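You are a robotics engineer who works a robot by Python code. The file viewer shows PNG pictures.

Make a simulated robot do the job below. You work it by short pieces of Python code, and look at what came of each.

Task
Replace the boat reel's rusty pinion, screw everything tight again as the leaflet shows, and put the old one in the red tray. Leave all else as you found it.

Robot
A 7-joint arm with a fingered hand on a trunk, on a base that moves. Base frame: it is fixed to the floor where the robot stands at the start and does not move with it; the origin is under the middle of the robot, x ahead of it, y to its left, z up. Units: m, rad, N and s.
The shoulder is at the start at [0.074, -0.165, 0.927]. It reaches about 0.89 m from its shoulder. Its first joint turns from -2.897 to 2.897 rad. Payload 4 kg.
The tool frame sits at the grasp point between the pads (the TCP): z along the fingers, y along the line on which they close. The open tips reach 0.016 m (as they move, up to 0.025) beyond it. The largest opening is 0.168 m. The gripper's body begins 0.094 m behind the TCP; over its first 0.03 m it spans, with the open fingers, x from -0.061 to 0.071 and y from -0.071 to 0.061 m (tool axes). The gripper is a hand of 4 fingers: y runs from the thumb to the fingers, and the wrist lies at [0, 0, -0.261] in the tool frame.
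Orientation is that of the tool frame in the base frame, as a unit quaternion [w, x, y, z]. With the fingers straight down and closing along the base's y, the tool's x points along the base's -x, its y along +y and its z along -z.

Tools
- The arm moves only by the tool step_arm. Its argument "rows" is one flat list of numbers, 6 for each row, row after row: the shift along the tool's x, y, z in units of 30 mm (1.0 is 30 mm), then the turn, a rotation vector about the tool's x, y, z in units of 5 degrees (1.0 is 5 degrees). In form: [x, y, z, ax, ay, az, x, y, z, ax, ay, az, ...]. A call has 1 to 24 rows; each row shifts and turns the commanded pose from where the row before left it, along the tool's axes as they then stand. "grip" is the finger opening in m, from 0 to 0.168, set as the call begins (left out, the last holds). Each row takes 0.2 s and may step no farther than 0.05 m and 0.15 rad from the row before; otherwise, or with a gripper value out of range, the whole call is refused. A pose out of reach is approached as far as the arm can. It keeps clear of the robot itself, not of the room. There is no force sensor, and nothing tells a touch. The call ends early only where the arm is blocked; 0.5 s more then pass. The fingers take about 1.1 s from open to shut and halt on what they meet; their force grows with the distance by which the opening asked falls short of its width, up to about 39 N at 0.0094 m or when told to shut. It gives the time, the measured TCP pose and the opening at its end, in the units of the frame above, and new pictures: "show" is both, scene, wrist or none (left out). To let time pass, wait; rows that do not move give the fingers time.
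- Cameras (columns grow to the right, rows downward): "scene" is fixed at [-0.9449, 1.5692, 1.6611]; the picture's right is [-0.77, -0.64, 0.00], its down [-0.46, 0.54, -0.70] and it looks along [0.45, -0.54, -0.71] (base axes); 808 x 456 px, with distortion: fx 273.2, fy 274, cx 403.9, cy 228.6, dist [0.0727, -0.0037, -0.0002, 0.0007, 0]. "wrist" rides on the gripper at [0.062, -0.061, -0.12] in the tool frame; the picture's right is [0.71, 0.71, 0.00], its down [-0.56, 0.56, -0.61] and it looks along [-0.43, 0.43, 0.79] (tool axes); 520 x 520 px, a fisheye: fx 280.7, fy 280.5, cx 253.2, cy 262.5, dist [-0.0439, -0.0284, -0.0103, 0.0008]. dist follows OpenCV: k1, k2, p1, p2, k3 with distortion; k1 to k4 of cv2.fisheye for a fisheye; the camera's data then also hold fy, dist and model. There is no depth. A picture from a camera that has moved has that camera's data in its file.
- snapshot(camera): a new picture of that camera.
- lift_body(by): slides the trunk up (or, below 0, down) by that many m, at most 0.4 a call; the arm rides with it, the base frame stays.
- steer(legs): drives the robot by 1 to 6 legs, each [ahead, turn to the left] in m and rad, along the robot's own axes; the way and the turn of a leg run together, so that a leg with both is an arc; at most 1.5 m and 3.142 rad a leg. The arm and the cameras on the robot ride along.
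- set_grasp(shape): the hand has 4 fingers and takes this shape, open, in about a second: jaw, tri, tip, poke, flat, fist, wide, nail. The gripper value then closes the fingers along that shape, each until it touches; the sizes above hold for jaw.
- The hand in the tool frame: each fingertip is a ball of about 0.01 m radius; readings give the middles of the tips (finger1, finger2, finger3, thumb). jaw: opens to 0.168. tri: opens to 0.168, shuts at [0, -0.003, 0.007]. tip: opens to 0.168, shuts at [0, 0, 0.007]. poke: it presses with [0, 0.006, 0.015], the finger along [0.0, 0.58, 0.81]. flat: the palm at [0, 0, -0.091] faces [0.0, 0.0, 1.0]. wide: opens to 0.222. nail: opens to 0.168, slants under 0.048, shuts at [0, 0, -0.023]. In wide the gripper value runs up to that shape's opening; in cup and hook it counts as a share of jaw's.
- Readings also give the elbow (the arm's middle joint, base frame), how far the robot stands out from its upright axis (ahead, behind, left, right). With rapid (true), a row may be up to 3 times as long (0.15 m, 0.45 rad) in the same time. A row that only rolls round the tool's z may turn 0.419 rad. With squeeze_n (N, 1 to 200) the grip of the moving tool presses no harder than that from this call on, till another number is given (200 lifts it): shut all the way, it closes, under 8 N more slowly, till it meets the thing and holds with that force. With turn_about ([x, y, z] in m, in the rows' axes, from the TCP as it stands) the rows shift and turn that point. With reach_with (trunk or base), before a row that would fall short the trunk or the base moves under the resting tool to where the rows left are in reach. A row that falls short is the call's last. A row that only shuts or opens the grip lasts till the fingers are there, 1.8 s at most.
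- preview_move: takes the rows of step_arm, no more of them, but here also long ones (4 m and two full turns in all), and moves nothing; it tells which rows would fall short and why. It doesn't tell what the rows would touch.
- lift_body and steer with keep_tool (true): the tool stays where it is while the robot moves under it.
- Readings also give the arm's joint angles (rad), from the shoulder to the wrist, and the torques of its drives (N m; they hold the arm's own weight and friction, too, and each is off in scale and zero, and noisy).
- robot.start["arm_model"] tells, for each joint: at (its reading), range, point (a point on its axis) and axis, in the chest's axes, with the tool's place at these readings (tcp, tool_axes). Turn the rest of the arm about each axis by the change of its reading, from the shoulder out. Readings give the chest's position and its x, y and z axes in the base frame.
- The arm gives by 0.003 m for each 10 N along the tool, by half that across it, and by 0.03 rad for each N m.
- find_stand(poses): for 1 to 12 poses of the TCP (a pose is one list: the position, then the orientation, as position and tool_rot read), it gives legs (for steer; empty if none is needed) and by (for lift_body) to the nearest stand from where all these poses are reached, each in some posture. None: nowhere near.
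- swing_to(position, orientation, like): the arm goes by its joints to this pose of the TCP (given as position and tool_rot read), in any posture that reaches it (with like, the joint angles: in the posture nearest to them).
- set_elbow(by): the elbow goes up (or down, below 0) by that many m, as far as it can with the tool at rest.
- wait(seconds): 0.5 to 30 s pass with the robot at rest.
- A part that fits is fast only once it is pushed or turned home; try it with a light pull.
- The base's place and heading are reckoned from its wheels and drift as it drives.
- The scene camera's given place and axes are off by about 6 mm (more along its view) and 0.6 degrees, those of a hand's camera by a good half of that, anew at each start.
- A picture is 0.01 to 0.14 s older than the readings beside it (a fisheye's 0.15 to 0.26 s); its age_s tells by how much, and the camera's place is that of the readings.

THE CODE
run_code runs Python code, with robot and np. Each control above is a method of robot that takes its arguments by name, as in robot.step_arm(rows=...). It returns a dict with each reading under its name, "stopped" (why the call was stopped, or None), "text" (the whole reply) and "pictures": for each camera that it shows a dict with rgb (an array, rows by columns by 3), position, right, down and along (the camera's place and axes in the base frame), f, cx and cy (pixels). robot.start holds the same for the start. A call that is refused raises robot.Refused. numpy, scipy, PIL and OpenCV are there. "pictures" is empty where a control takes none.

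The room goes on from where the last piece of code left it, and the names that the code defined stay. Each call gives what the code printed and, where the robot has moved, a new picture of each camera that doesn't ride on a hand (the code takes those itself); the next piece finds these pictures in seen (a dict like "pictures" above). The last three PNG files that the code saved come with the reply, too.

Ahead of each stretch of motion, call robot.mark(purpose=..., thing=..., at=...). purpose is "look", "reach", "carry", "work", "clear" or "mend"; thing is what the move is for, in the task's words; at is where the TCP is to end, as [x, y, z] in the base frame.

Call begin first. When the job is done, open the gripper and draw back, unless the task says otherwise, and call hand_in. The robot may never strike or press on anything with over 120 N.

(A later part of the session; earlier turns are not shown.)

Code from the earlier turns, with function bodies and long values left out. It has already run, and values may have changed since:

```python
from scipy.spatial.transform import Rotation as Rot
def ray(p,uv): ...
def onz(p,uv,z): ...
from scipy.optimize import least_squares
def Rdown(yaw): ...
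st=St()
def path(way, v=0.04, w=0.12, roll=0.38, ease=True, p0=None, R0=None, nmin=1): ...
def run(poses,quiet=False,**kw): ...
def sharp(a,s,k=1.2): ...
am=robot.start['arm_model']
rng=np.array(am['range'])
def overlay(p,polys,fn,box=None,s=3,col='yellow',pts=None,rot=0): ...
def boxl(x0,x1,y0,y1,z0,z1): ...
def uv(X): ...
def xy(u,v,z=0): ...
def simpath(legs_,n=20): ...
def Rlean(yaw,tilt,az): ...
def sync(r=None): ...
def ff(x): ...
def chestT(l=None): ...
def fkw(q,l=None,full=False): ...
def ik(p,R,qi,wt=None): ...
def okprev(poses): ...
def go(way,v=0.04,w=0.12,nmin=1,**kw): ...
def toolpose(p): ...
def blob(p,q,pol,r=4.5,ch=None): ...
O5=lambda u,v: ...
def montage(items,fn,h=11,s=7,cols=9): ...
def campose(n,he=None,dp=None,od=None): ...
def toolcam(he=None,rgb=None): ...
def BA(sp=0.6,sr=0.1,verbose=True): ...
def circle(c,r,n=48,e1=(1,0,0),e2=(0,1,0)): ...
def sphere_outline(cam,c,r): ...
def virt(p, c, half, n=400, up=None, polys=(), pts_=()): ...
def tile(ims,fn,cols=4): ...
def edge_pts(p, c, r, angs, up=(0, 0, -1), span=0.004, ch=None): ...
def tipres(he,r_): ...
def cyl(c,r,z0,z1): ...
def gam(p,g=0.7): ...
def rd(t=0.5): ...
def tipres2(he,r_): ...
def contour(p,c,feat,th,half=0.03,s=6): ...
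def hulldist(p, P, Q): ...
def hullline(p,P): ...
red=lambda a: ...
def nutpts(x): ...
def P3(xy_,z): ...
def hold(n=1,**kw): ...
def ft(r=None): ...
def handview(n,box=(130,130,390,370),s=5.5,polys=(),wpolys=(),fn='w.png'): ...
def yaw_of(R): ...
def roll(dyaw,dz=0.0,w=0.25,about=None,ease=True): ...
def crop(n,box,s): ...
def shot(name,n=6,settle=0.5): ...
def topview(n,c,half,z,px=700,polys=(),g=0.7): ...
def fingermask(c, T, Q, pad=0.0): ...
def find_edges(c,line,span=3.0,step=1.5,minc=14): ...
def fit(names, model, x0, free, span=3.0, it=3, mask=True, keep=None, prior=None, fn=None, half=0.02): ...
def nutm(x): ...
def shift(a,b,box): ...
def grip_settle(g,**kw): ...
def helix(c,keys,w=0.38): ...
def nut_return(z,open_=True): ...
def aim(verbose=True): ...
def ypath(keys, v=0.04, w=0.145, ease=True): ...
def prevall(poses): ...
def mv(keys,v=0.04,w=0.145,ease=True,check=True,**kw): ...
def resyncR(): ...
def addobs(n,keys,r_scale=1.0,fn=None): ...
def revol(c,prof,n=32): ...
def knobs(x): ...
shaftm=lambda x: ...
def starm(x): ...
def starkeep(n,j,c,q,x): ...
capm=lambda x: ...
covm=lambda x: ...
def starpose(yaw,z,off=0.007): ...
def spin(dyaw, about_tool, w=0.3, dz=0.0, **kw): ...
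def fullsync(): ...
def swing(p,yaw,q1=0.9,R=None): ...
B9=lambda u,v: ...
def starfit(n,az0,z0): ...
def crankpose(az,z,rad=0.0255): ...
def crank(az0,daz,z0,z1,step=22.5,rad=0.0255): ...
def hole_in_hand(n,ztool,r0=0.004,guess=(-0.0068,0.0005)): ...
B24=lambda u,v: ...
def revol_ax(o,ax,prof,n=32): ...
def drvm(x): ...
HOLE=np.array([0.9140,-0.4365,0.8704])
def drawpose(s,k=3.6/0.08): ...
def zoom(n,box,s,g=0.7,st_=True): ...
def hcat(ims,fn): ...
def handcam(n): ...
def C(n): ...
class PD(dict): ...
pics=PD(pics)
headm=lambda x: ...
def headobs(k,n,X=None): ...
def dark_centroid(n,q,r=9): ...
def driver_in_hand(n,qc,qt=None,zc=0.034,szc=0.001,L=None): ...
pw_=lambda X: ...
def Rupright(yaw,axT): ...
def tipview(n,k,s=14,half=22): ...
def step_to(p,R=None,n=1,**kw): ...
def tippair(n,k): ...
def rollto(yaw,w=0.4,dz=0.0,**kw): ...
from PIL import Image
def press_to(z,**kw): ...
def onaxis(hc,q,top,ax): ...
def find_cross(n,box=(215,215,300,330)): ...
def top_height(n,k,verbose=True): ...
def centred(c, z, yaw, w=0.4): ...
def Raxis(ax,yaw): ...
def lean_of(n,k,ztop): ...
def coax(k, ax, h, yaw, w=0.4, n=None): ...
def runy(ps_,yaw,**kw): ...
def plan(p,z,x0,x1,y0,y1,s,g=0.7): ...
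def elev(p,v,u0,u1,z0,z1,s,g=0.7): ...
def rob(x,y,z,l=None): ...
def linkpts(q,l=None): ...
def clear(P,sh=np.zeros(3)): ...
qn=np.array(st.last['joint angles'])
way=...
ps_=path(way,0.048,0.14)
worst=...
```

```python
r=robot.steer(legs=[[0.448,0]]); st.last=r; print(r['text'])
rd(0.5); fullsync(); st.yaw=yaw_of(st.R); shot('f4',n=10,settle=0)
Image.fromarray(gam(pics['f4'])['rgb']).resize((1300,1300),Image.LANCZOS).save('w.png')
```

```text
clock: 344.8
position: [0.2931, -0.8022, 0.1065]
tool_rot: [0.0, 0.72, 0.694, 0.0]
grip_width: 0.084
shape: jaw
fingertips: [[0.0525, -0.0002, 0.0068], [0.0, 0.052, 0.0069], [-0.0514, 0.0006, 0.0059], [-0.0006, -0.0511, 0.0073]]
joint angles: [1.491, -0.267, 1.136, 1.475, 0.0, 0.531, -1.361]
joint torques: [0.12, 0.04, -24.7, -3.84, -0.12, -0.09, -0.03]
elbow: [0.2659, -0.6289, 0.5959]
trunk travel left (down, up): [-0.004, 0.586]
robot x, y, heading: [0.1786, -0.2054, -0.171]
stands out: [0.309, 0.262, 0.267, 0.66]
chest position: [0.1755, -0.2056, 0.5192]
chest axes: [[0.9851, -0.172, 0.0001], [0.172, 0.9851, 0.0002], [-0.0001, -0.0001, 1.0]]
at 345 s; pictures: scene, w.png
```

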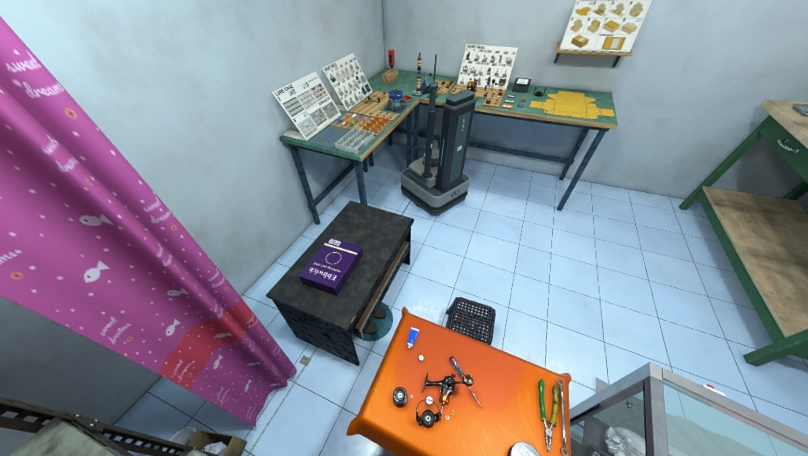

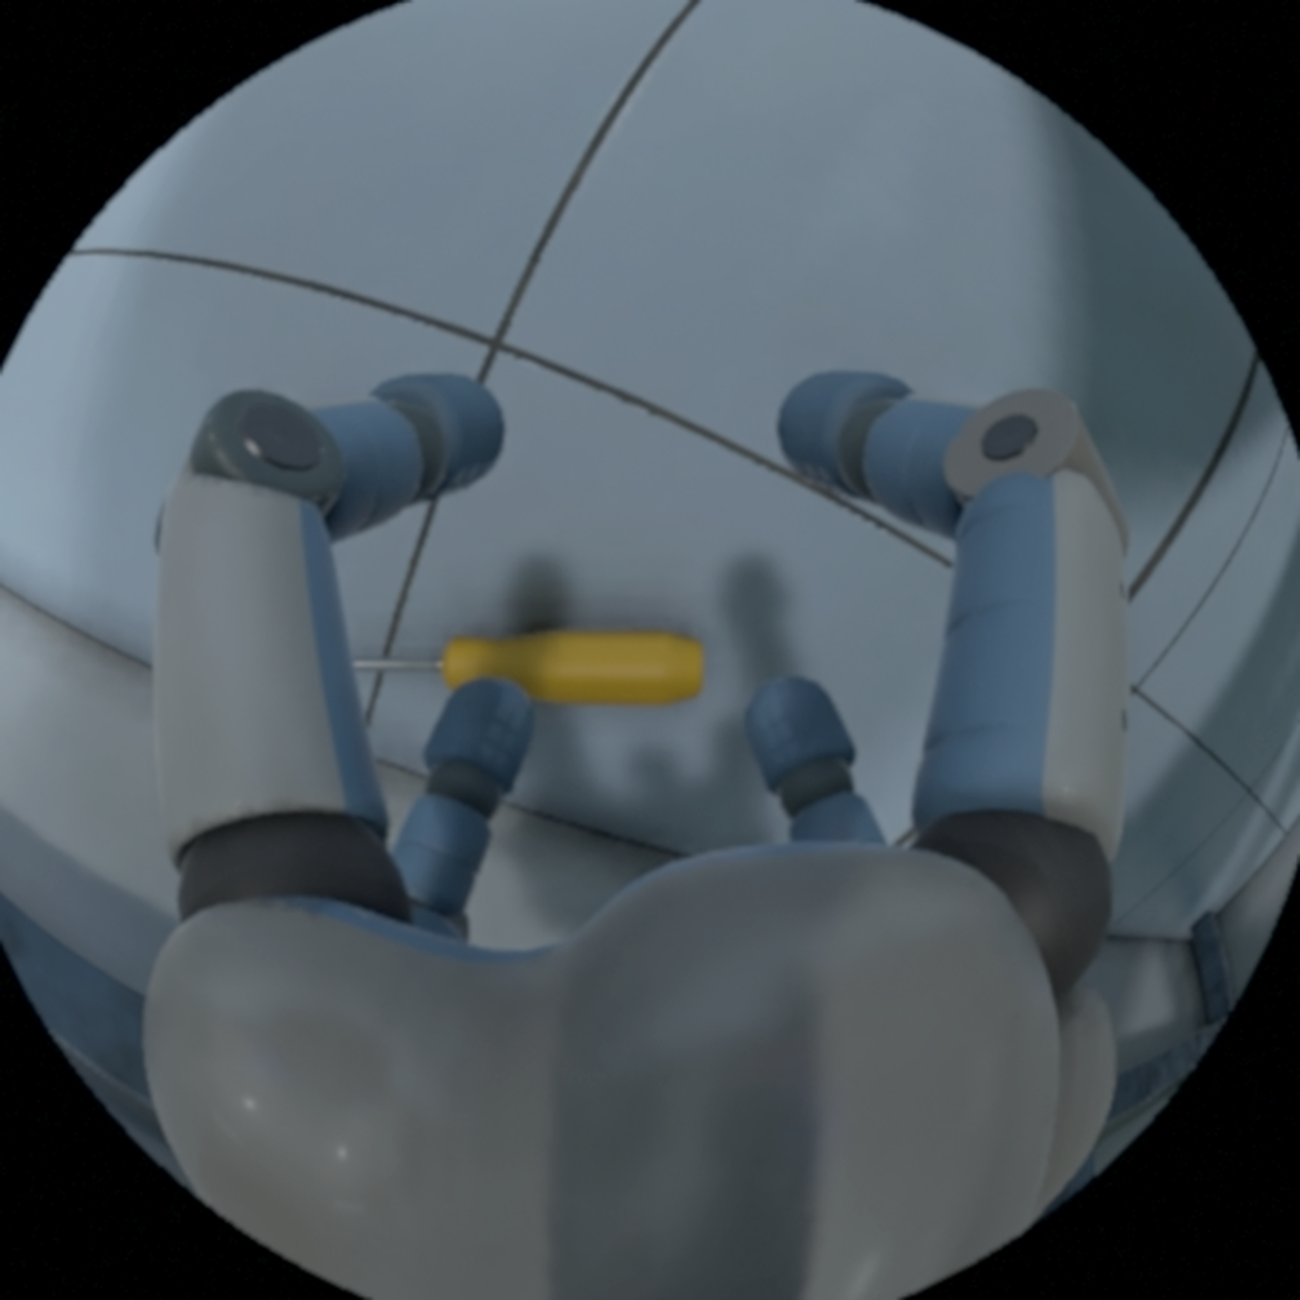

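```python
cm=C('f4'); rgb=pics['f4']['rgb'].astype(float); yl=(rgb[...,0]+rgb[...,1])/2-rgb[...,2]
from skimage import measure
```

```text
Traceback (most recent call last):
  File "code134", line 2, in <module>
    from skimage import measure
ModuleNotFoundError: No module named 'skimage'
at 345 s; pictures: none, as the robot has not moved
```

```python
cm=C('f4'); rgb=pics['f4']['rgb'].astype(float); yl=(rgb[...,0]+rgb[...,1])/2-rgb[...,2]
prof=[]
for xx in range(178,282,3):
    col=yl[240:295,xx]; th=(np.percentile(col,10)+np.percentile(col[col>col.max()*0.5],60))/2; ii=np.where(col>th)[0]
    i0,i1=ii[0],ii[-1]; ya=240+i0-1+(th-col[i0-1])/(col[i0]-col[i0-1]); yb=240+i1+(col[i1]-th)/(col[i1]-col[i1+1])
    d1,d2=ray(cm,(xx,ya)),ray(cm,(xx,yb)); dm=(d1+d2)/np.linalg.norm(d1+d2); P=cm['position']+dm*(0.015-cm['position'][2])/dm[2]
    rr=np.linalg.norm(P-cm['position'])*np.sin(np.arccos(d1@d2)/2); prof.append((xx,*P[:2],rr))
prof=np.array(prof); butt=onz(cm,(281,267),0.015); fer=onz(cm,(177.3,265.7),0.015); shk=onz(cm,(143,265.7),0.015)
print(butt,fer,shk,np.linalg.norm(butt-fer),'az',np.degrees(np.arctan2(*(fer-butt)[1::-1])),np.degrees(np.arctan2(*(shk-butt)[1::-1])))
for a_ in prof: print(int(a_[0]),round(np.linalg.norm(a_[1:3]-butt[:2])*1000,1),np.round(a_[1:3],4),round(a_[3]*1000,1))
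for q in((152,304),(205,321),(275,343),(20,245)): print(uv(onz(cm,q,0)))
print(uv(butt),uv(fer))
zoom('f4',(130,235,300,300),11,g=0.9).save('w.png')
```

```text
[ 0.3734 -0.851   0.015 ] [ 0.296  -0.9199  0.015 ] [ 0.268  -0.9458  0.015 ] 0.10361742750103187 az -138.30446441075017 -138.01787931449923
178 102.9 [ 0.2965 -0.9193] 7.9
181 99.6 [ 0.2983 -0.9165] 9.8
184 96.3 [ 0.2998 -0.913 ] 9.3
187 93.1 [ 0.3016 -0.9103] 8.6
190 90.0 [ 0.3036 -0.9077] 7.9
193 86.9 [ 0.3057 -0.9054] 7.5
196 83.8 [ 0.308  -0.9035] 7.5
199 80.8 [ 0.3105 -0.9017] 7.7
202 77.8 [ 0.3127 -0.8997] 8.1
205 74.8 [ 0.3152 -0.898 ] 8.9
208 71.9 [ 0.318  -0.8969] 10.1
211 69.0 [ 0.3213 -0.8963] 11.8
214 66.0 [ 0.3241 -0.8949] 12.4
217 63.1 [ 0.3264 -0.8931] 12.7
220 60.1 [ 0.3287 -0.8911] 13.1
223 57.1 [ 0.3308 -0.8891] 13.5
226 54.1 [ 0.333 -0.887] 13.7
229 51.2 [ 0.3352 -0.885 ] 13.7
232 48.2 [ 0.3374 -0.883 ] 13.8
235 45.3 [ 0.3396 -0.8811] 13.9
238 42.3 [ 0.3419 -0.8792] 13.9
241 39.4 [ 0.3441 -0.8772] 14.0
244 36.4 [ 0.3462 -0.8753] 14.0
247 33.5 [ 0.3484 -0.8733] 14.1
250 30.5 [ 0.3507 -0.8714] 14.1
253 27.6 [ 0.3528 -0.8694] 14.1
256 24.6 [ 0.355  -0.8674] 14.2
259 21.7 [ 0.3572 -0.8654] 14.2
262 18.7 [ 0.3594 -0.8635] 14.3
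265 15.8 [ 0.3616 -0.8615] 14.1
268 12.8 [ 0.3637 -0.8594] 13.4
271 9.9 [ 0.3659 -0.8574] 12.6
274 6.9 [ 0.368  -0.8554] 11.8
277 4.0 [ 0.3701 -0.8533] 10.9
280 1.3 [ 0.372 -0.851] 9.6
[-0.0032 -1.0547  0.    ]
[ 0.0683 -1.0531  0.    ]
[ 0.1724 -1.057  -0.    ]
[-0.2264 -1.0525  0.    ]
[ 0.105  -0.9233  0.015 ] [ 0.0107 -0.9663  0.015 ]
at 345 s; pictures: w.png
```

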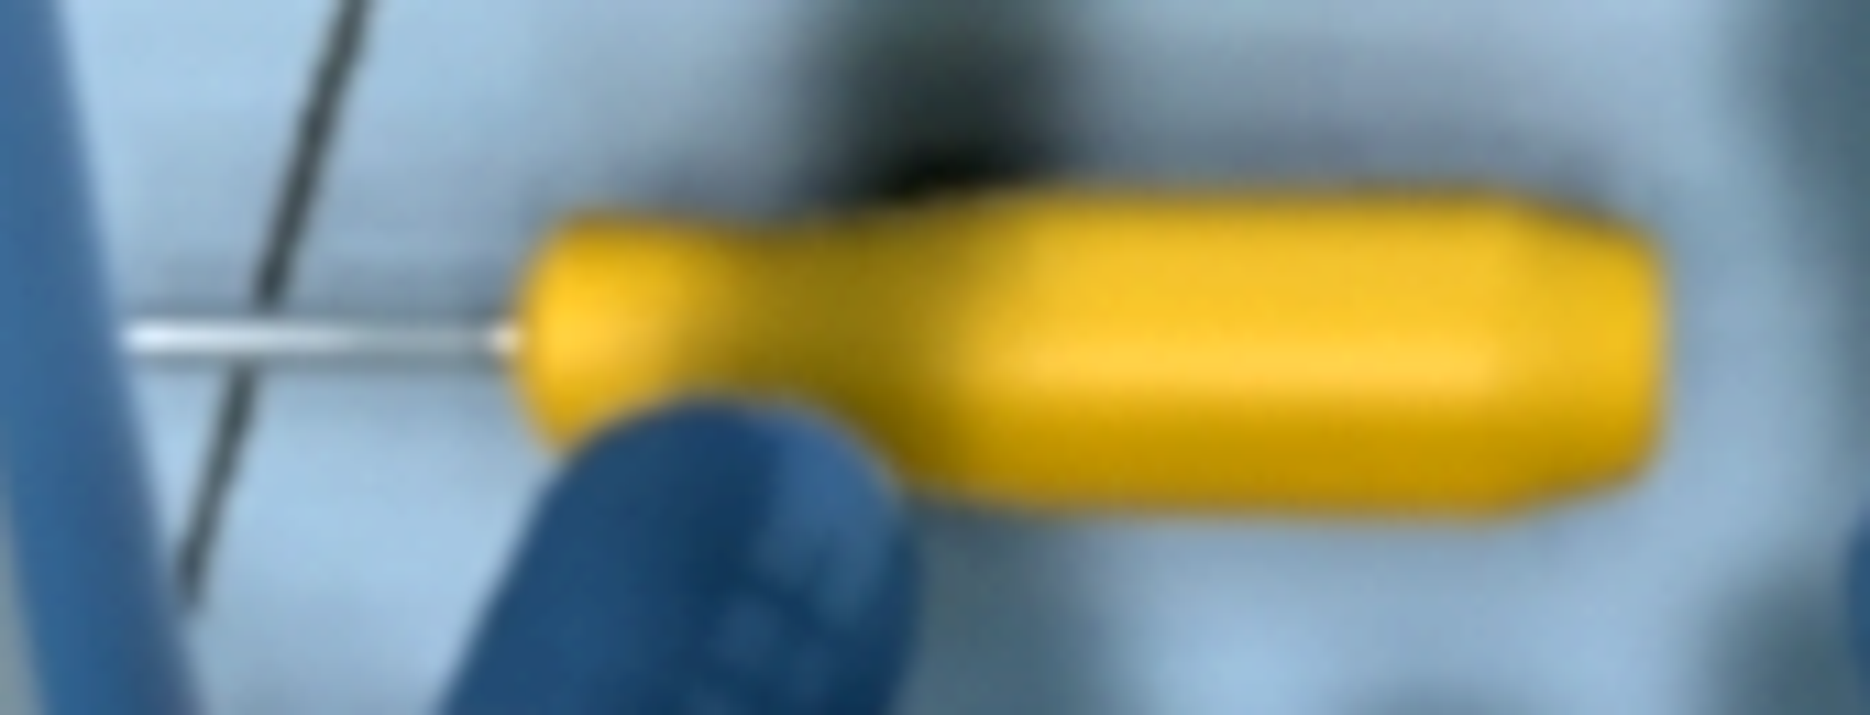

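```python
dirT=np.array([np.cos(np.radians(221.8)),np.sin(np.radians(221.8)),0]); GC=P3((butt+0.038*dirT)[:2],0.0142)
up5=np.array([np.sin(np.radians(5))*np.cos(np.radians(131.8)),np.sin(np.radians(5))*np.sin(np.radians(131.8)),np.cos(np.radians(5))])
Rg=Raxis(up5,-93.2); Pg=GC+up5*0.0078; print(Pg)
robot.mark(purpose='mend',thing='fallen screwdriver',at=[float(x) for x in Pg])
aim(False)
ps_=path([(Pg+up5*0.045,Rg),(Pg,Rg)],0.025,0.1); print(len(ps_))
r=runy(ps_,-93.2); print(r['joint angles'],r['elbow'])
shot('f5'); ft()
cm=C('f5'); hm=revol_ax(P3(butt[:2],0.0142),dirT,[(0.0105,0),(0.0142,0.016),(0.0137,0.057),(0.010,0.08),(0.011,0.099)],24)
handview('f5',box=(130,150,390,350),s=6.5,wpolys=[hm[i*24:(i+1)*24] for i in range(5)])
```

```text
[ 0.3446 -0.8758  0.022 ]
7
t 347.2 pos [0.3435, -0.8754, 0.0219] err mm [-1.1  0.4 -0.1] rot err deg [-0.02 -0.05  0.12] grip 0.0841 stopped None
[1.337, -0.105, 1.67, 0.682, -0.063, 0.714, -1.309] [0.2888, -0.6337, 0.4563]
  tips mm [[52.5, -0.2, 6.8], [0.0, 52.0, 6.9], [-51.4, 0.6, 5.9], [-0.1, -51.8, 7.1]] q7 -1.309 tq [0.27, 0.34, -26.12, -4.99, -0.12, -0.06, 0.03]
at 348 s; pictures: scene, w.png
```

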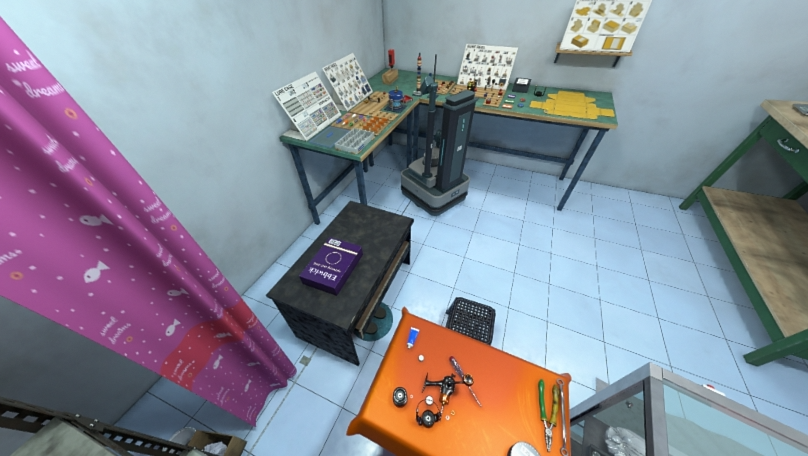

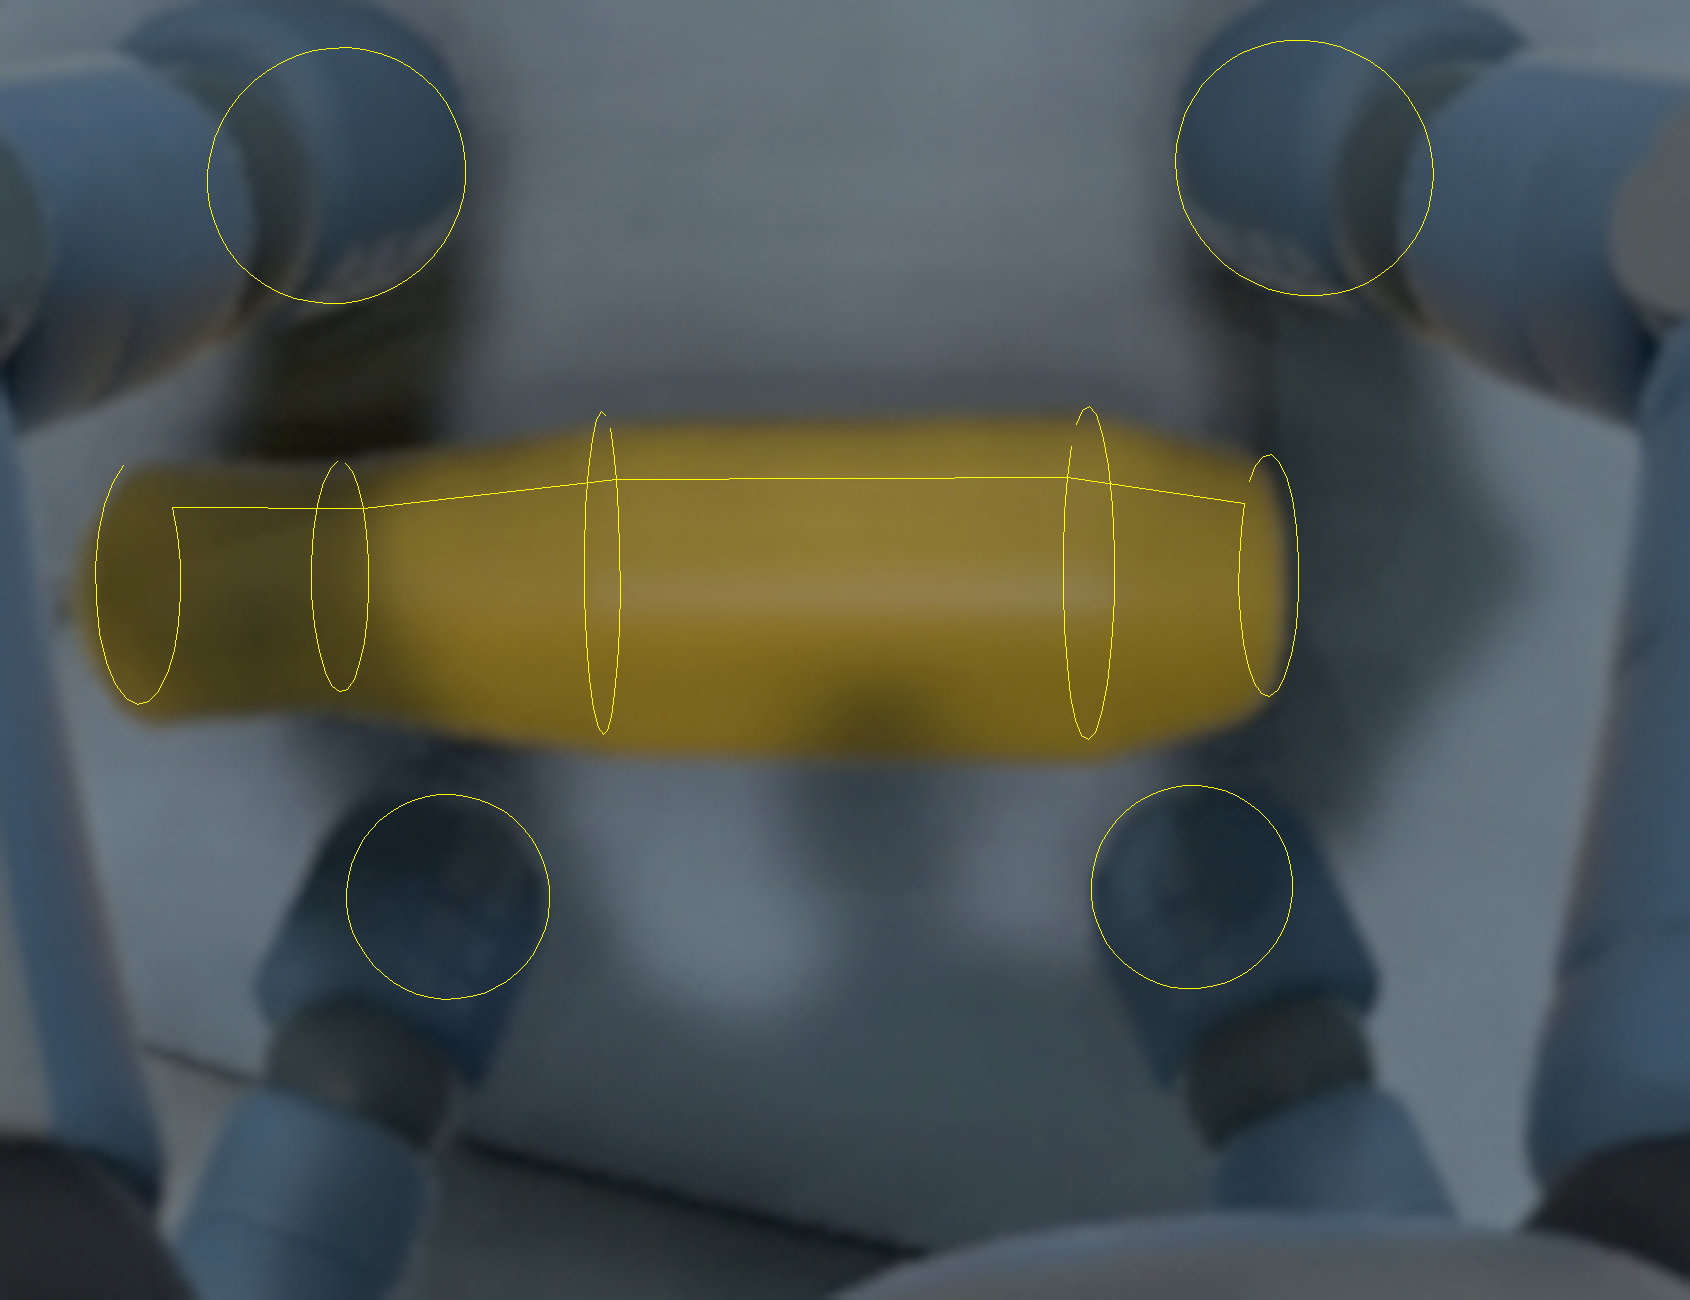

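```python
r=hold(grip=0.0,squeeze_n=15,quiet=True); ft(r); print(r['grip_width'])
shot('f6'); ft(); print(st.last['grip_width'],st.last['position'])
handview('f6',box=(20,130,420,370),s=4.6)
```

```text
tips mm [[37.0, 0.5, 7.2], [0.7, 37.3, 7.5], [-36.8, 0.0, 6.9], [0.1, -35.5, 7.2]] q7 -1.309 tq [0.13, 0.28, -26.57, -5.2, -0.07, -0.1, -0.01]
0.0526
  tips mm [[32.0, 0.2, 5.3], [0.9, 32.7, 6.7], [-31.9, 0.0, 6.5], [-0.3, -28.1, 5.3]] q7 -1.309 tq [-0.38, 0.0, -26.1, -5.72, -0.2, 0.01, -0.01]
0.0434 [0.3432, -0.8755, 0.0218]
at 350 s; pictures: scene, w.png
```

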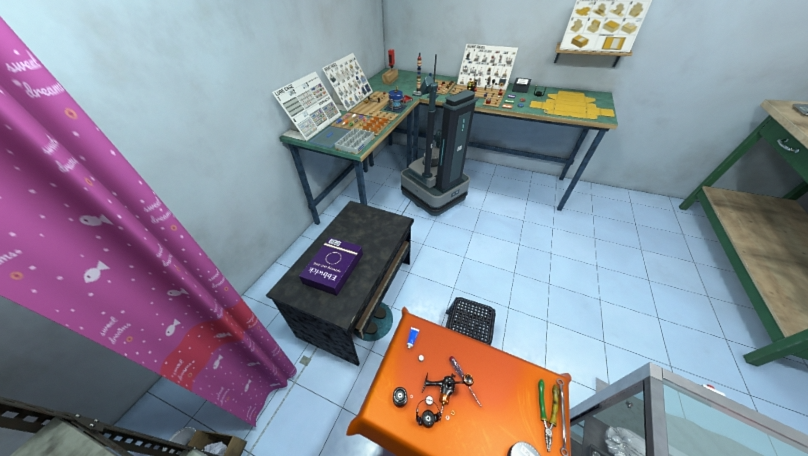

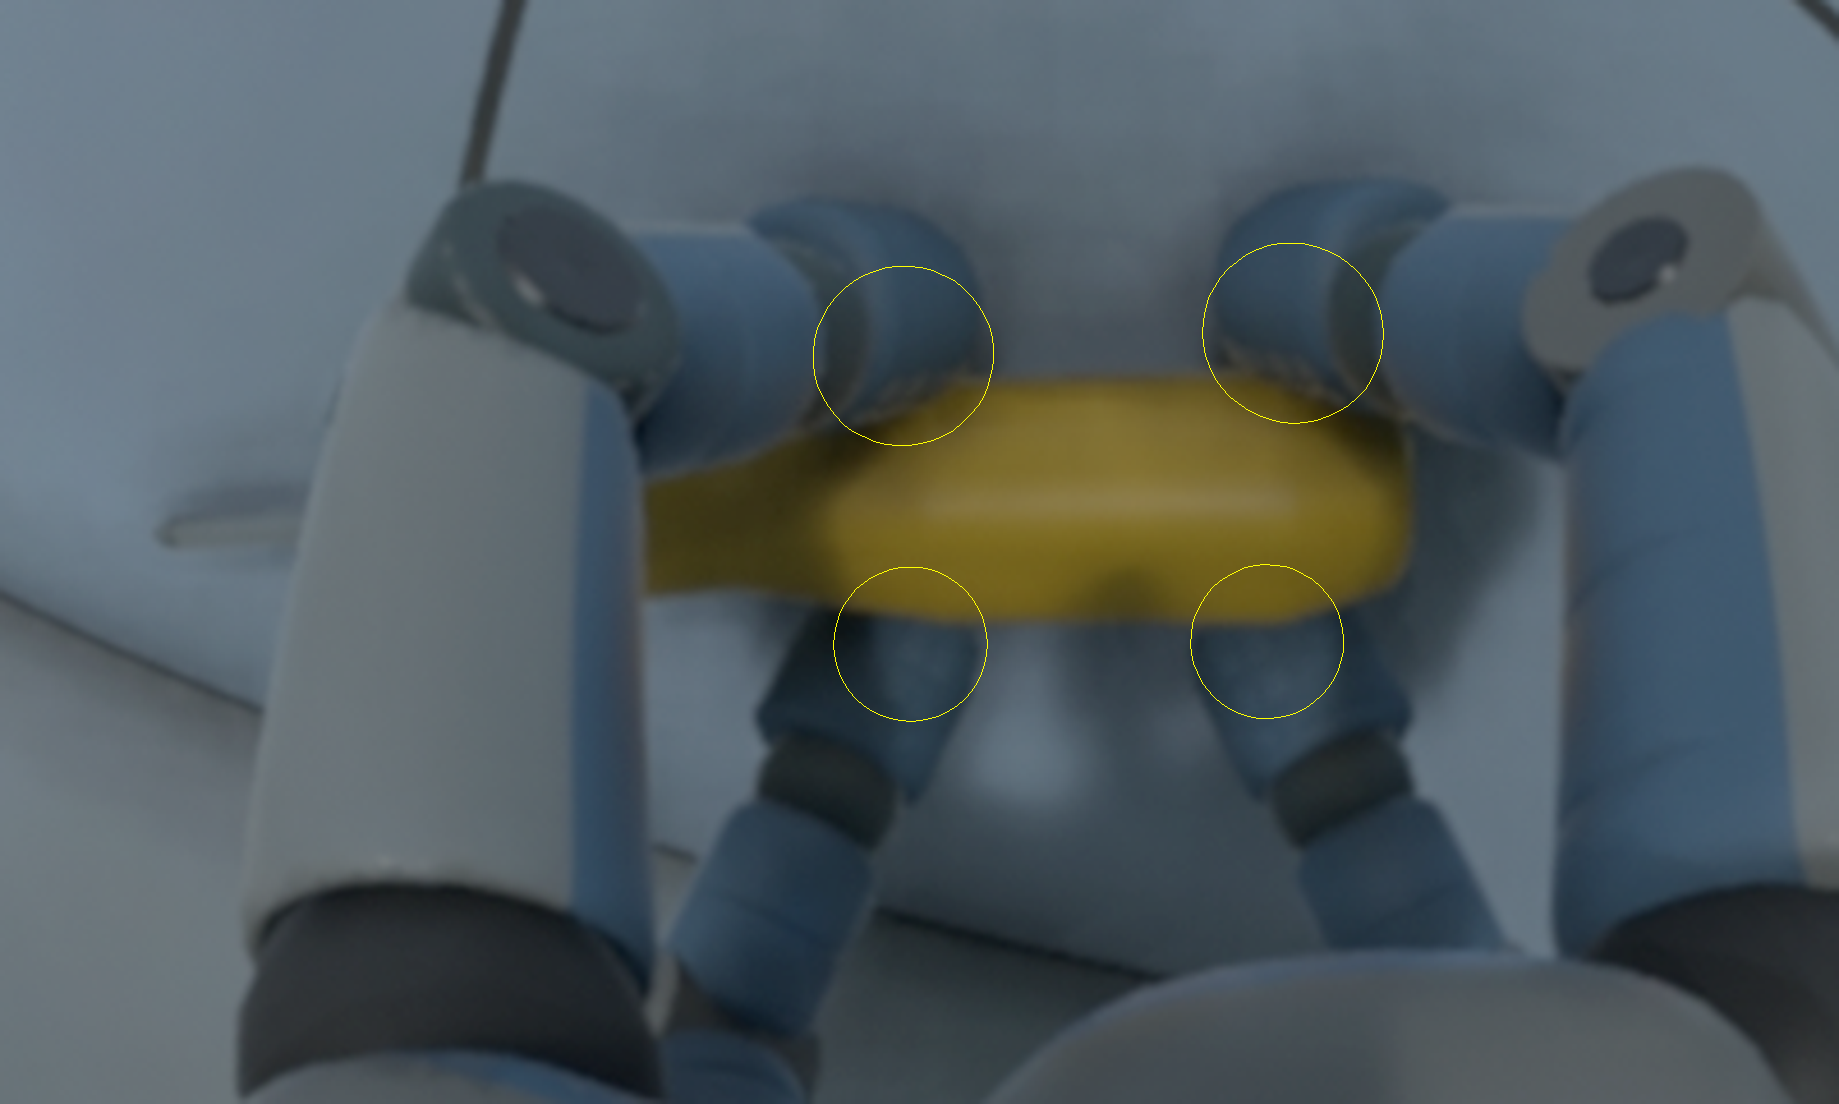

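```python
cm=C('f6'); print('tip',onz(cm,(20+157/4.6-.5,130+533/4.6-.5),0.0125),'butt',onz(cm,(20+1400/4.6-.5,130+505/4.6-.5),0.0145))
robot.mark(purpose='mend',thing='carry the fallen screwdriver back to its holder',at=[0.293,-0.802,0.11])
ps_=path([(Pg+up5*0.04,Rg),(np.array([0.293,-0.802,0.11]),Rdown(-93))],0.02,0.1); print(len(ps_))
r=runy(ps_,-93,squeeze_n=20)
shot('f7'); ft(); print(st.last['grip_width'])
hcat([crop(n,(20,130,420,370),2.4) for n in('f6','f7')],'w.png')
```

```text
tip [ 0.2391 -0.9748  0.0125] butt [ 0.3731 -0.8518  0.0145]
9
t 352.8 pos [0.2931, -0.8021, 0.1094] err mm [ 0.1 -0.1 -0.6] rot err deg [-0.24  0.09  0.  ] grip 0.0436 stopped None
  tips mm [[27.7, 0.1, 5.2], [0.4, 31.0, 6.3], [-30.4, -0.1, 6.5], [0.1, -25.9, 5.7]] q7 -1.358 tq [0.12, -0.16, -24.43, -4.31, -0.02, -0.04, -0.02]
0.0434
at 353 s; pictures: scene, w.png
```

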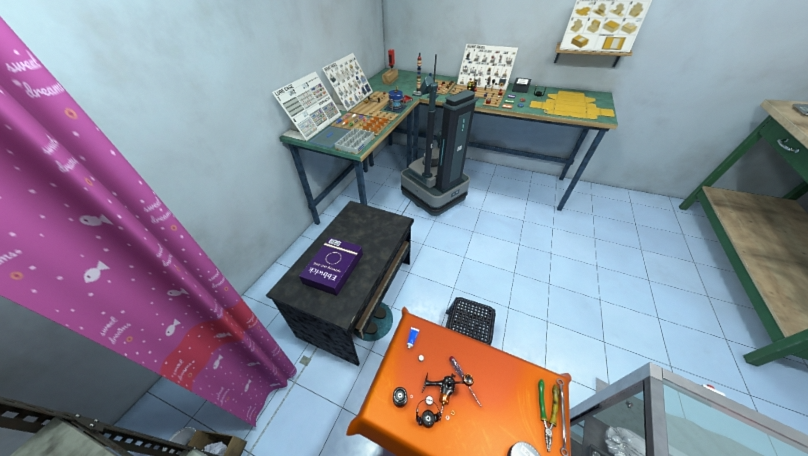

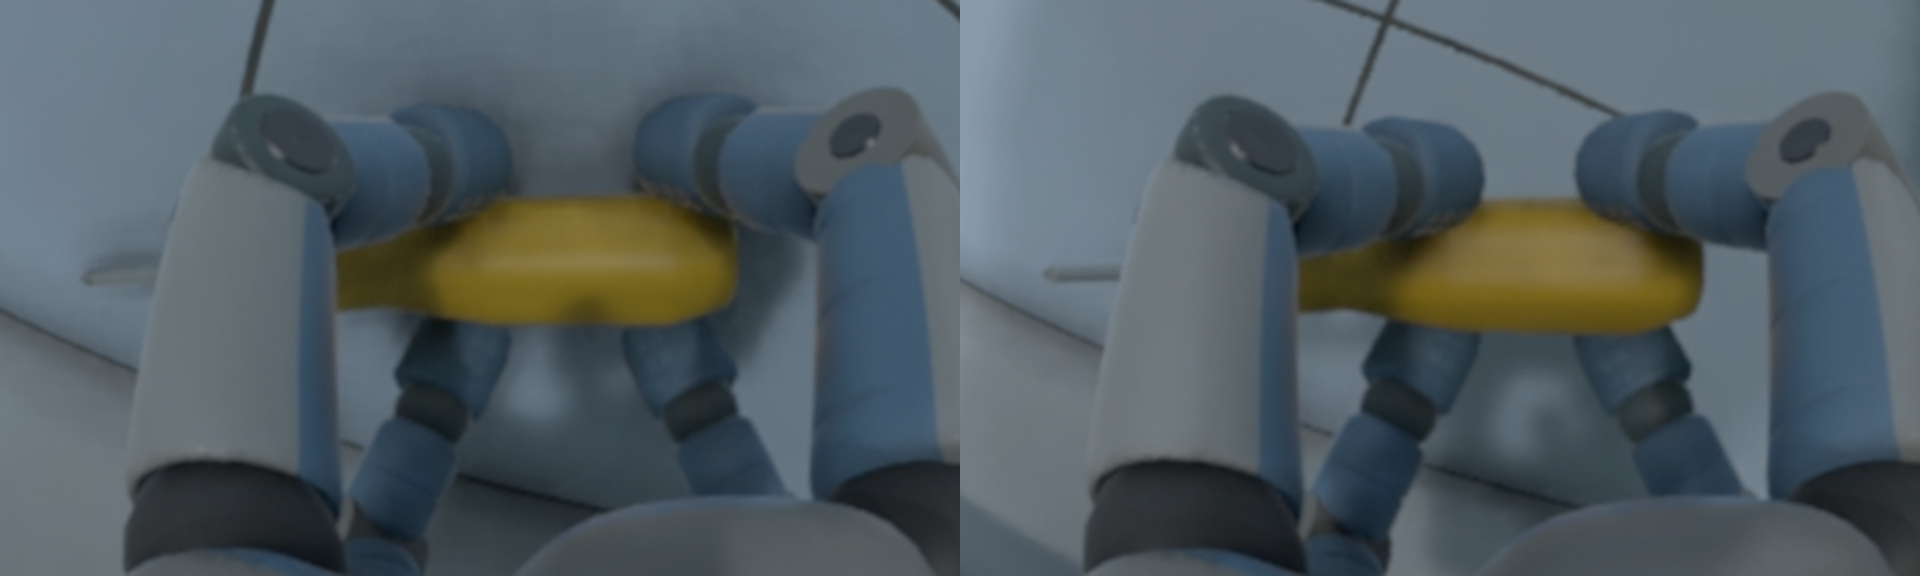

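```python
r=robot.steer(legs=[[-0.448,0]]); st.last=r; print(r['text'])
rd(0.5); fullsync(); st.yaw=yaw_of(st.R); shot('f8',n=6,settle=0); ft()
hcat([crop(n,(20,130,420,370),2.4) for n in('f7','f8')],'w.png')
```

```text
clock: 356.7
position: [-0.1461, -0.7213, 0.1106]
tool_rot: [0.002, 0.722, 0.692, -0.002]
grip_width: 0.043
shape: jaw
fingertips: [[0.0282, -0.0004, 0.0058], [0.001, 0.0307, 0.0052], [-0.0304, -0.0001, 0.0065], [0.0001, -0.0267, 0.005]]
joint angles: [1.449, -0.213, 1.126, 1.492, 0.002, 0.52, -1.358]
joint torques: [0.1, 0.19, -24.63, -4.48, -0.04, -0.03, 0.01]
elbow: [-0.1759, -0.5473, 0.5978]
trunk travel left (down, up): [-0.004, 0.586]
robot x, y, heading: [-0.2712, -0.1252, -0.164]
stands out: [0.299, 0.259, 0.267, 0.647]
chest position: [-0.2718, -0.1257, 0.5197]
chest axes: [[0.9869, -0.1616, 0.0], [0.1616, 0.9869, 0.0002], [0.0, -0.0002, 1.0]]
  tips mm [[28.2, -0.4, 5.8], [1.0, 30.7, 5.2], [-29.2, -0.1, 5.3], [0.1, -26.7, 5.0]] q7 -1.358 tq [-0.09, 0.26, -24.58, -4.31, -0.02, 0.0, -0.02]
at 357 s; pictures: scene, w.png
```

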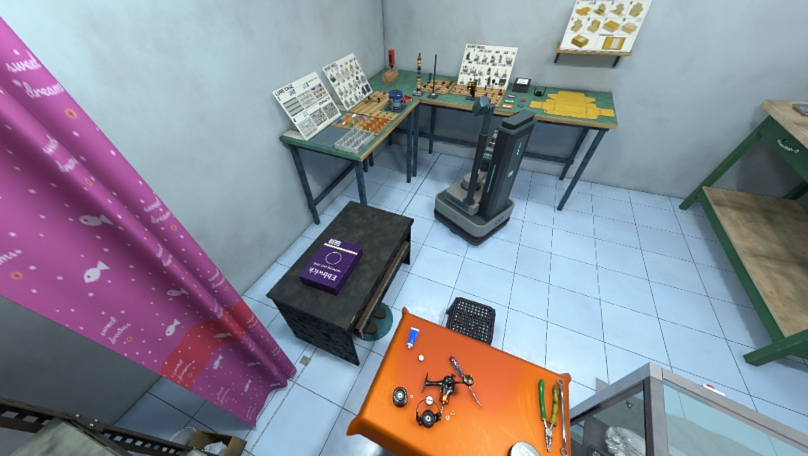

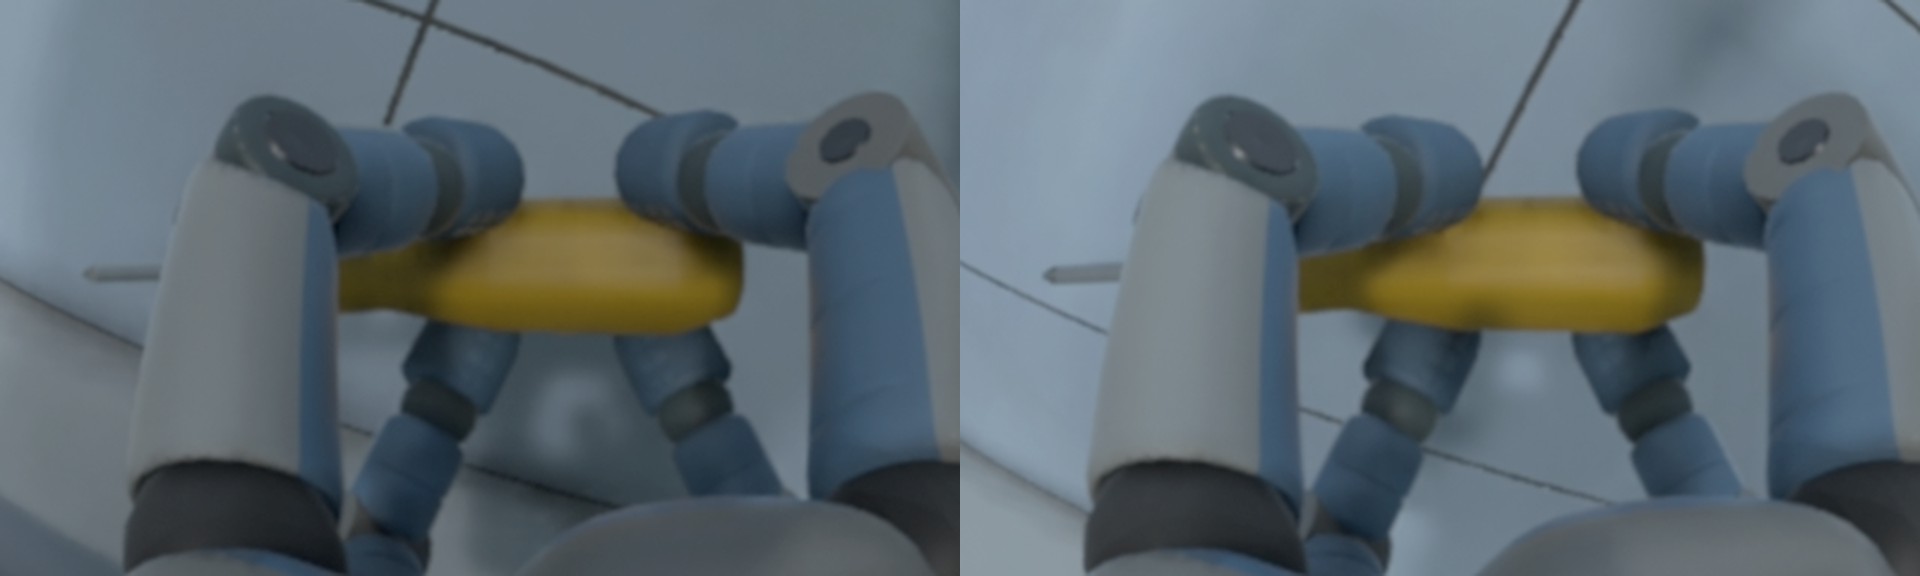

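```python
def rob(x,y,z,l=None):
    l=l or st.last; c=l['chest position']; A=np.array(l['chest axes']); return np.array([c[0]+x*A[0,0]+y*A[1,0],c[1]+x*A[0,1]+y*A[1,1],z])
def Rpitch(az,deg):
    # hand pitched up by deg from straight down toward azimuth az; the driver's tip points back, then down
    a_=np.radians(az); return Rot.from_rotvec(np.array([np.sin(a_),-np.cos(a_),0])*np.radians(deg)).as_matrix()@Rdown(az+180-315)
Rh=Rpitch(-25,90); print(Rh[:,2],Rh@np.array([-.707,-.707,0]))
way=[(rob(0.48,-0.41,0.12),Rdown(-118)),(rob(0.56,-0.13,0.19),Rpitch(-10,10)),(rob(0.58,0.0,0.36),Rpitch(-15,50)),(rob(0.60,0.05,0.53),Rpitch(-20,90))]
ps_=path(way,0.046,0.14); print(len(ps_))
prevall(ps_)
qn=np.array(st.last['joint angles']); q=qn.copy(); o=[]
for i,(p,R) in enumerate(ps_):
    q,e=ik(p,R,q,[.1]*7); o.append(clear(linkpts(q))['benchR'])
print(np.round(q,2),round(e,1),o)
print('at the holder:')
lz=dict(st.last); lz['chest position']=[0.173,-0.2057,1.105]; lz['chest axes']=[[0.982,-0.189,0],[0.189,0.982,0],[0,0,1]]
for z in(1.05,0.956):
  for az in(-20,-35):
    def f_(x): 
        a_,A_=fkw(x,lz); return np.r_[(a_-P3(HOLE[:2],z))*1000,Rot.from_matrix(A_@Rpitch(az,90).T).as_rotvec()*300,(x-q)*0.1]
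    s=least_squares(f_,q,bounds=(rng[:,0],rng[:,1])); LP=linkpts(s.x,lz)
    print(z,az,np.round(s.x,2),round(np.linalg.norm(s.fun[:6]),1),'rod',round(min(np.linalg.norm(x-P3([0.531,-0.372],min(x[2],1.087))) for x in LP),3),round(min(np.linalg.norm(x-P3([0.405,-0.43],min(x[2],1.087))) for x in LP),3))
```

```text
[ 0.9063 -0.4226 -0.    ] [-0.     -0.     -0.9998]
25
[ 1.01 -2.14  0.6   2.13  1.47 -0.23  1.93] 0.0 [0.116, 0.11, 0.106, 0.104, 0.104, 0.105, 0.109, 0.096, 0.079, 0.069, 0.071, 0.084, 0.105, 0.128, 0.15, 0.178, 0.208, 0.233, 0.246, 0.257, 0.267, 0.278, 0.287, 0.287, 0.283]
at the holder:
1.05 -20 [ 1.04 -1.46  0.83  1.79  0.91 -0.81  1.54] 0.0 rod 0.107 0.109
1.05 -35 [ 0.91 -1.47  0.95  1.61  1.22 -0.48  1.69] 0.0 rod 0.143 0.108
0.956 -20 [ 1.02 -1.45  1.17  1.62  1.1  -0.89  1.78] 0.0 rod 0.085 0.095
0.956 -35 [ 0.87 -1.44  1.26  1.46  1.3  -0.53  1.86] 0.0 rod 0.104 0.103
at 357 s; pictures: scene
```

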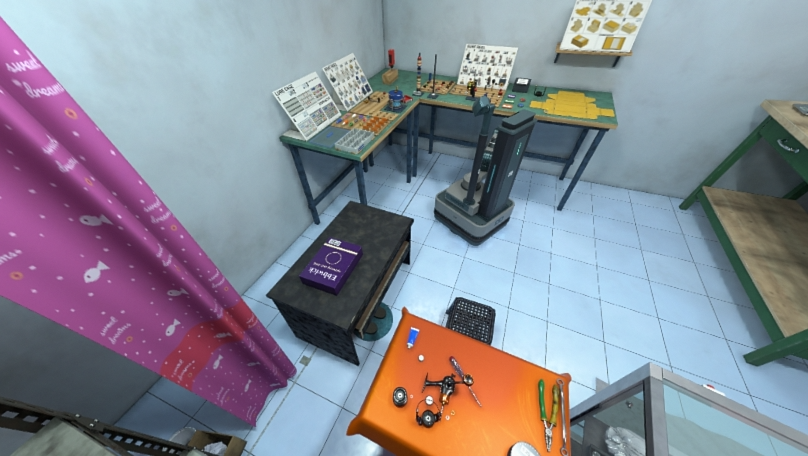

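```python
print([(n,pics[n]['last']['joint angles']) for n in('d1','d2','d4')])
way=[(rob(0.50,-0.48,0.115),Rdown(-112)),(rob(0.68,-0.24,0.15),Rpitch(-10,6)),(rob(0.66,-0.04,0.32),Rpitch(-5,40)),(rob(0.62,0.08,0.53),Rpitch(0,90))]
ps_=path(way,0.046,0.14); print(len(ps_))
prevall(ps_)
q=qn.copy(); o=[]
for i,(p,R) in enumerate(ps_):
    q,e=ik(p,R,q,[.1]*7); cl=clear(linkpts(q)); o.append(min(cl.values()))
    if i%4==0: print(i,np.round(q,2),round(e,1),np.round(uv(p),2))
print(np.round(q,2),round(e,1),o,uv(p))
for k,(qq,sh) in enumerate([(q,s) for s in(0.2,0.3,0.4,0.45)]):
    LP=linkpts(qq)+rob(sh,0,0)-rob(0,0,0)+[0,0,0.586]
    print('rod',round(min(np.linalg.norm(x-P3([0.531,-0.372],min(x[2],1.087))) for x in LP),3),round(min(np.linalg.norm(x-P3([0.405,-0.43],min(x[2],1.087))) for x in LP),3))
```

```text
[('d1', [0.487, -0.578, 0.511, 1.248, 0.091, 1.21, -1.269]), ('d2', [0.295, -0.23, 0.915, 0.611, 0.045, 1.463, -1.382]), ('d4', [0.316, -0.264, 0.855, 0.674, 0.075, 1.48, -1.401])]
27
0 [ 1.42 -0.22  1.12  1.5   0.    0.52 -1.29] 0.0 [-0.33 -0.65  0.11]
4 [ 1.14 -0.24  1.19  1.32  0.    0.63 -0.79] 0.0 [-0.16 -0.68  0.11]
8 [ 0.9  -0.25  1.22  1.2  -0.03  0.7  -0.25] 0.0 [ 0.01 -0.66  0.12]
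12 [ 0.67 -0.29  1.15  1.25 -0.04  0.65  0.37] 0.0 [ 0.17 -0.58  0.15]
16 [ 0.67 -0.55  0.69  1.89 -0.07  0.15  0.66] 0.0 [ 0.24 -0.46  0.24]
20 [ 0.58 -0.81  0.25  2.41  0.11 -0.36  0.92] 0.0 [ 0.28 -0.35  0.36]
24 [ 0.71 -1.59  0.29  2.55  1.03 -0.7   1.77] 0.0 [ 0.29 -0.27  0.49]
[ 0.83 -1.82  0.44  2.44  1.34 -0.71  2.01] 0.0 [0.119, 0.12, 0.123, 0.128, 0.136, 0.147, 0.162, 0.153, 0.143, 0.136, 0.131, 0.13, 0.133, 0.137, 0.11, 0.108, 0.118, 0.135, 0.158, 0.179, 0.188, 0.197, 0.207, 0.217, 0.227, 0.236, 0.239] [ 0.2937 -0.2447  0.53  ]
rod 0.207 0.252
rod 0.179 0.236
rod 0.163 0.16
rod 0.155 0.117
at 357 s; pictures: scene
```

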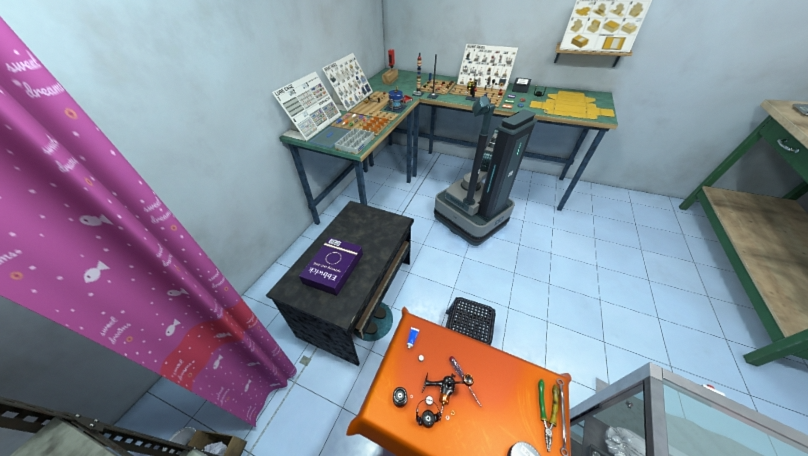

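```python
way=[(rob(0.50,-0.48,0.115),Rdown(-112)),(rob(0.67,-0.22,0.15),Rdown(-135)),(rob(0.65,-0.02,0.30),Rdown(-150)),(rob(0.61,0.06,0.52),Rdown(-160))]
ps_=path(way,0.048,0.14); print(len(ps_))
prevall(ps_)
q=qn.copy(); o=[]
for i,(p,R) in enumerate(ps_):
    q,e=ik(p,R,q,[.1]*7); cl=clear(linkpts(q)); o.append(min(cl.values()))
print(np.round(q,2),round(e,1),o,uv(p))
if min(o)>0.09:
    r=run(ps_); st.yaw=-160; print(r['joint angles'],r['elbow'],r['trunk travel left (down, up)']); ft()
    LP=linkpts(r['joint angles']); U_=np.array([uv(x) for x in LP]); print('max u',U_[:,0].max(),'min v',U_[:,1].min())
```

```text
25
[ 0.23 -0.47  0.3   1.32  0.    1.52  1.3 ] 0.0 [0.119, 0.12, 0.123, 0.129, 0.137, 0.149, 0.163, 0.15, 0.141, 0.135, 0.132, 0.135, 0.142, 0.144, 0.132, 0.133, 0.139, 0.139, 0.126, 0.127, 0.132, 0.116, 0.109, 0.109, 0.109] [ 0.2758 -0.2582  0.52  ]
t 363.5 pos [0.3409, -0.1663, 0.5206] err mm [ 1.1 -1.2  0.6] rot err deg [-0.13  0.09 -0.08] grip 0.0428 stopped None
[0.234, -0.482, 0.309, 1.309, 0.026, 1.525, 1.281] [0.0502, -0.1898, 0.7609] [-0.004, 0.586]
  tips mm [[28.2, -0.4, 5.8], [-0.1, 29.2, 4.8], [-29.2, -0.1, 5.3], [0.1, -26.7, 5.0]] q7 1.281 tq [-0.18, 0.07, -18.3, -6.59, 0.06, -0.02, -0.06]
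max u 0.27650123125957105 min v -0.2602715749512675
at 363 s; pictures: scene
```

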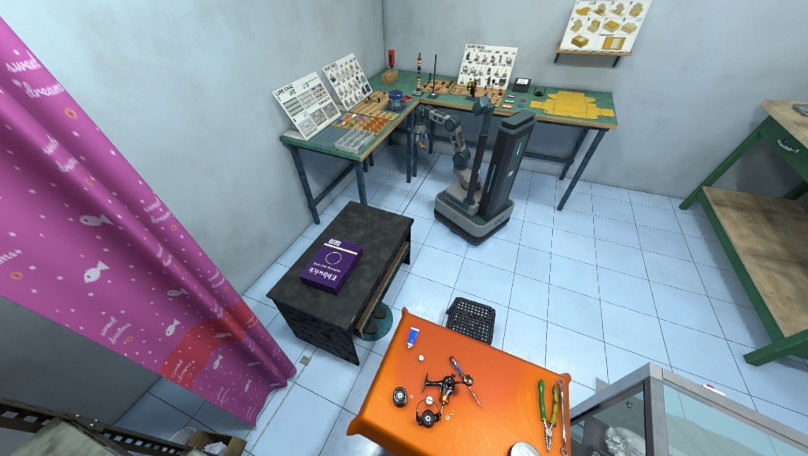

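```python
shot('f9')
hcat([plan(C('f9'),0.0,-0.1,0.9,-0.7,0.3,950,g=0.9),plan(C('f2'),0.0,-0.1,0.9,-0.7,0.3,950,g=0.9)],'s.png')
for q in((338,20),(385,20),(420,75),(437,140),(447,190)): print(uv(onz(C('f2'),q,0.801)))
Image.fromarray(gam(pics['f9'])['rgb']).resize((1040,1040),Image.LANCZOS).save('w.png')
```

```text
[0.2467 0.0413 0.801 ]
[0.346  0.0408 0.801 ]
[ 0.3529 -0.0827  0.801 ]
[ 0.3431 -0.21    0.801 ]
[ 0.3474 -0.3175  0.801 ]
at 364 s; pictures: scene, s.png, w.png
```

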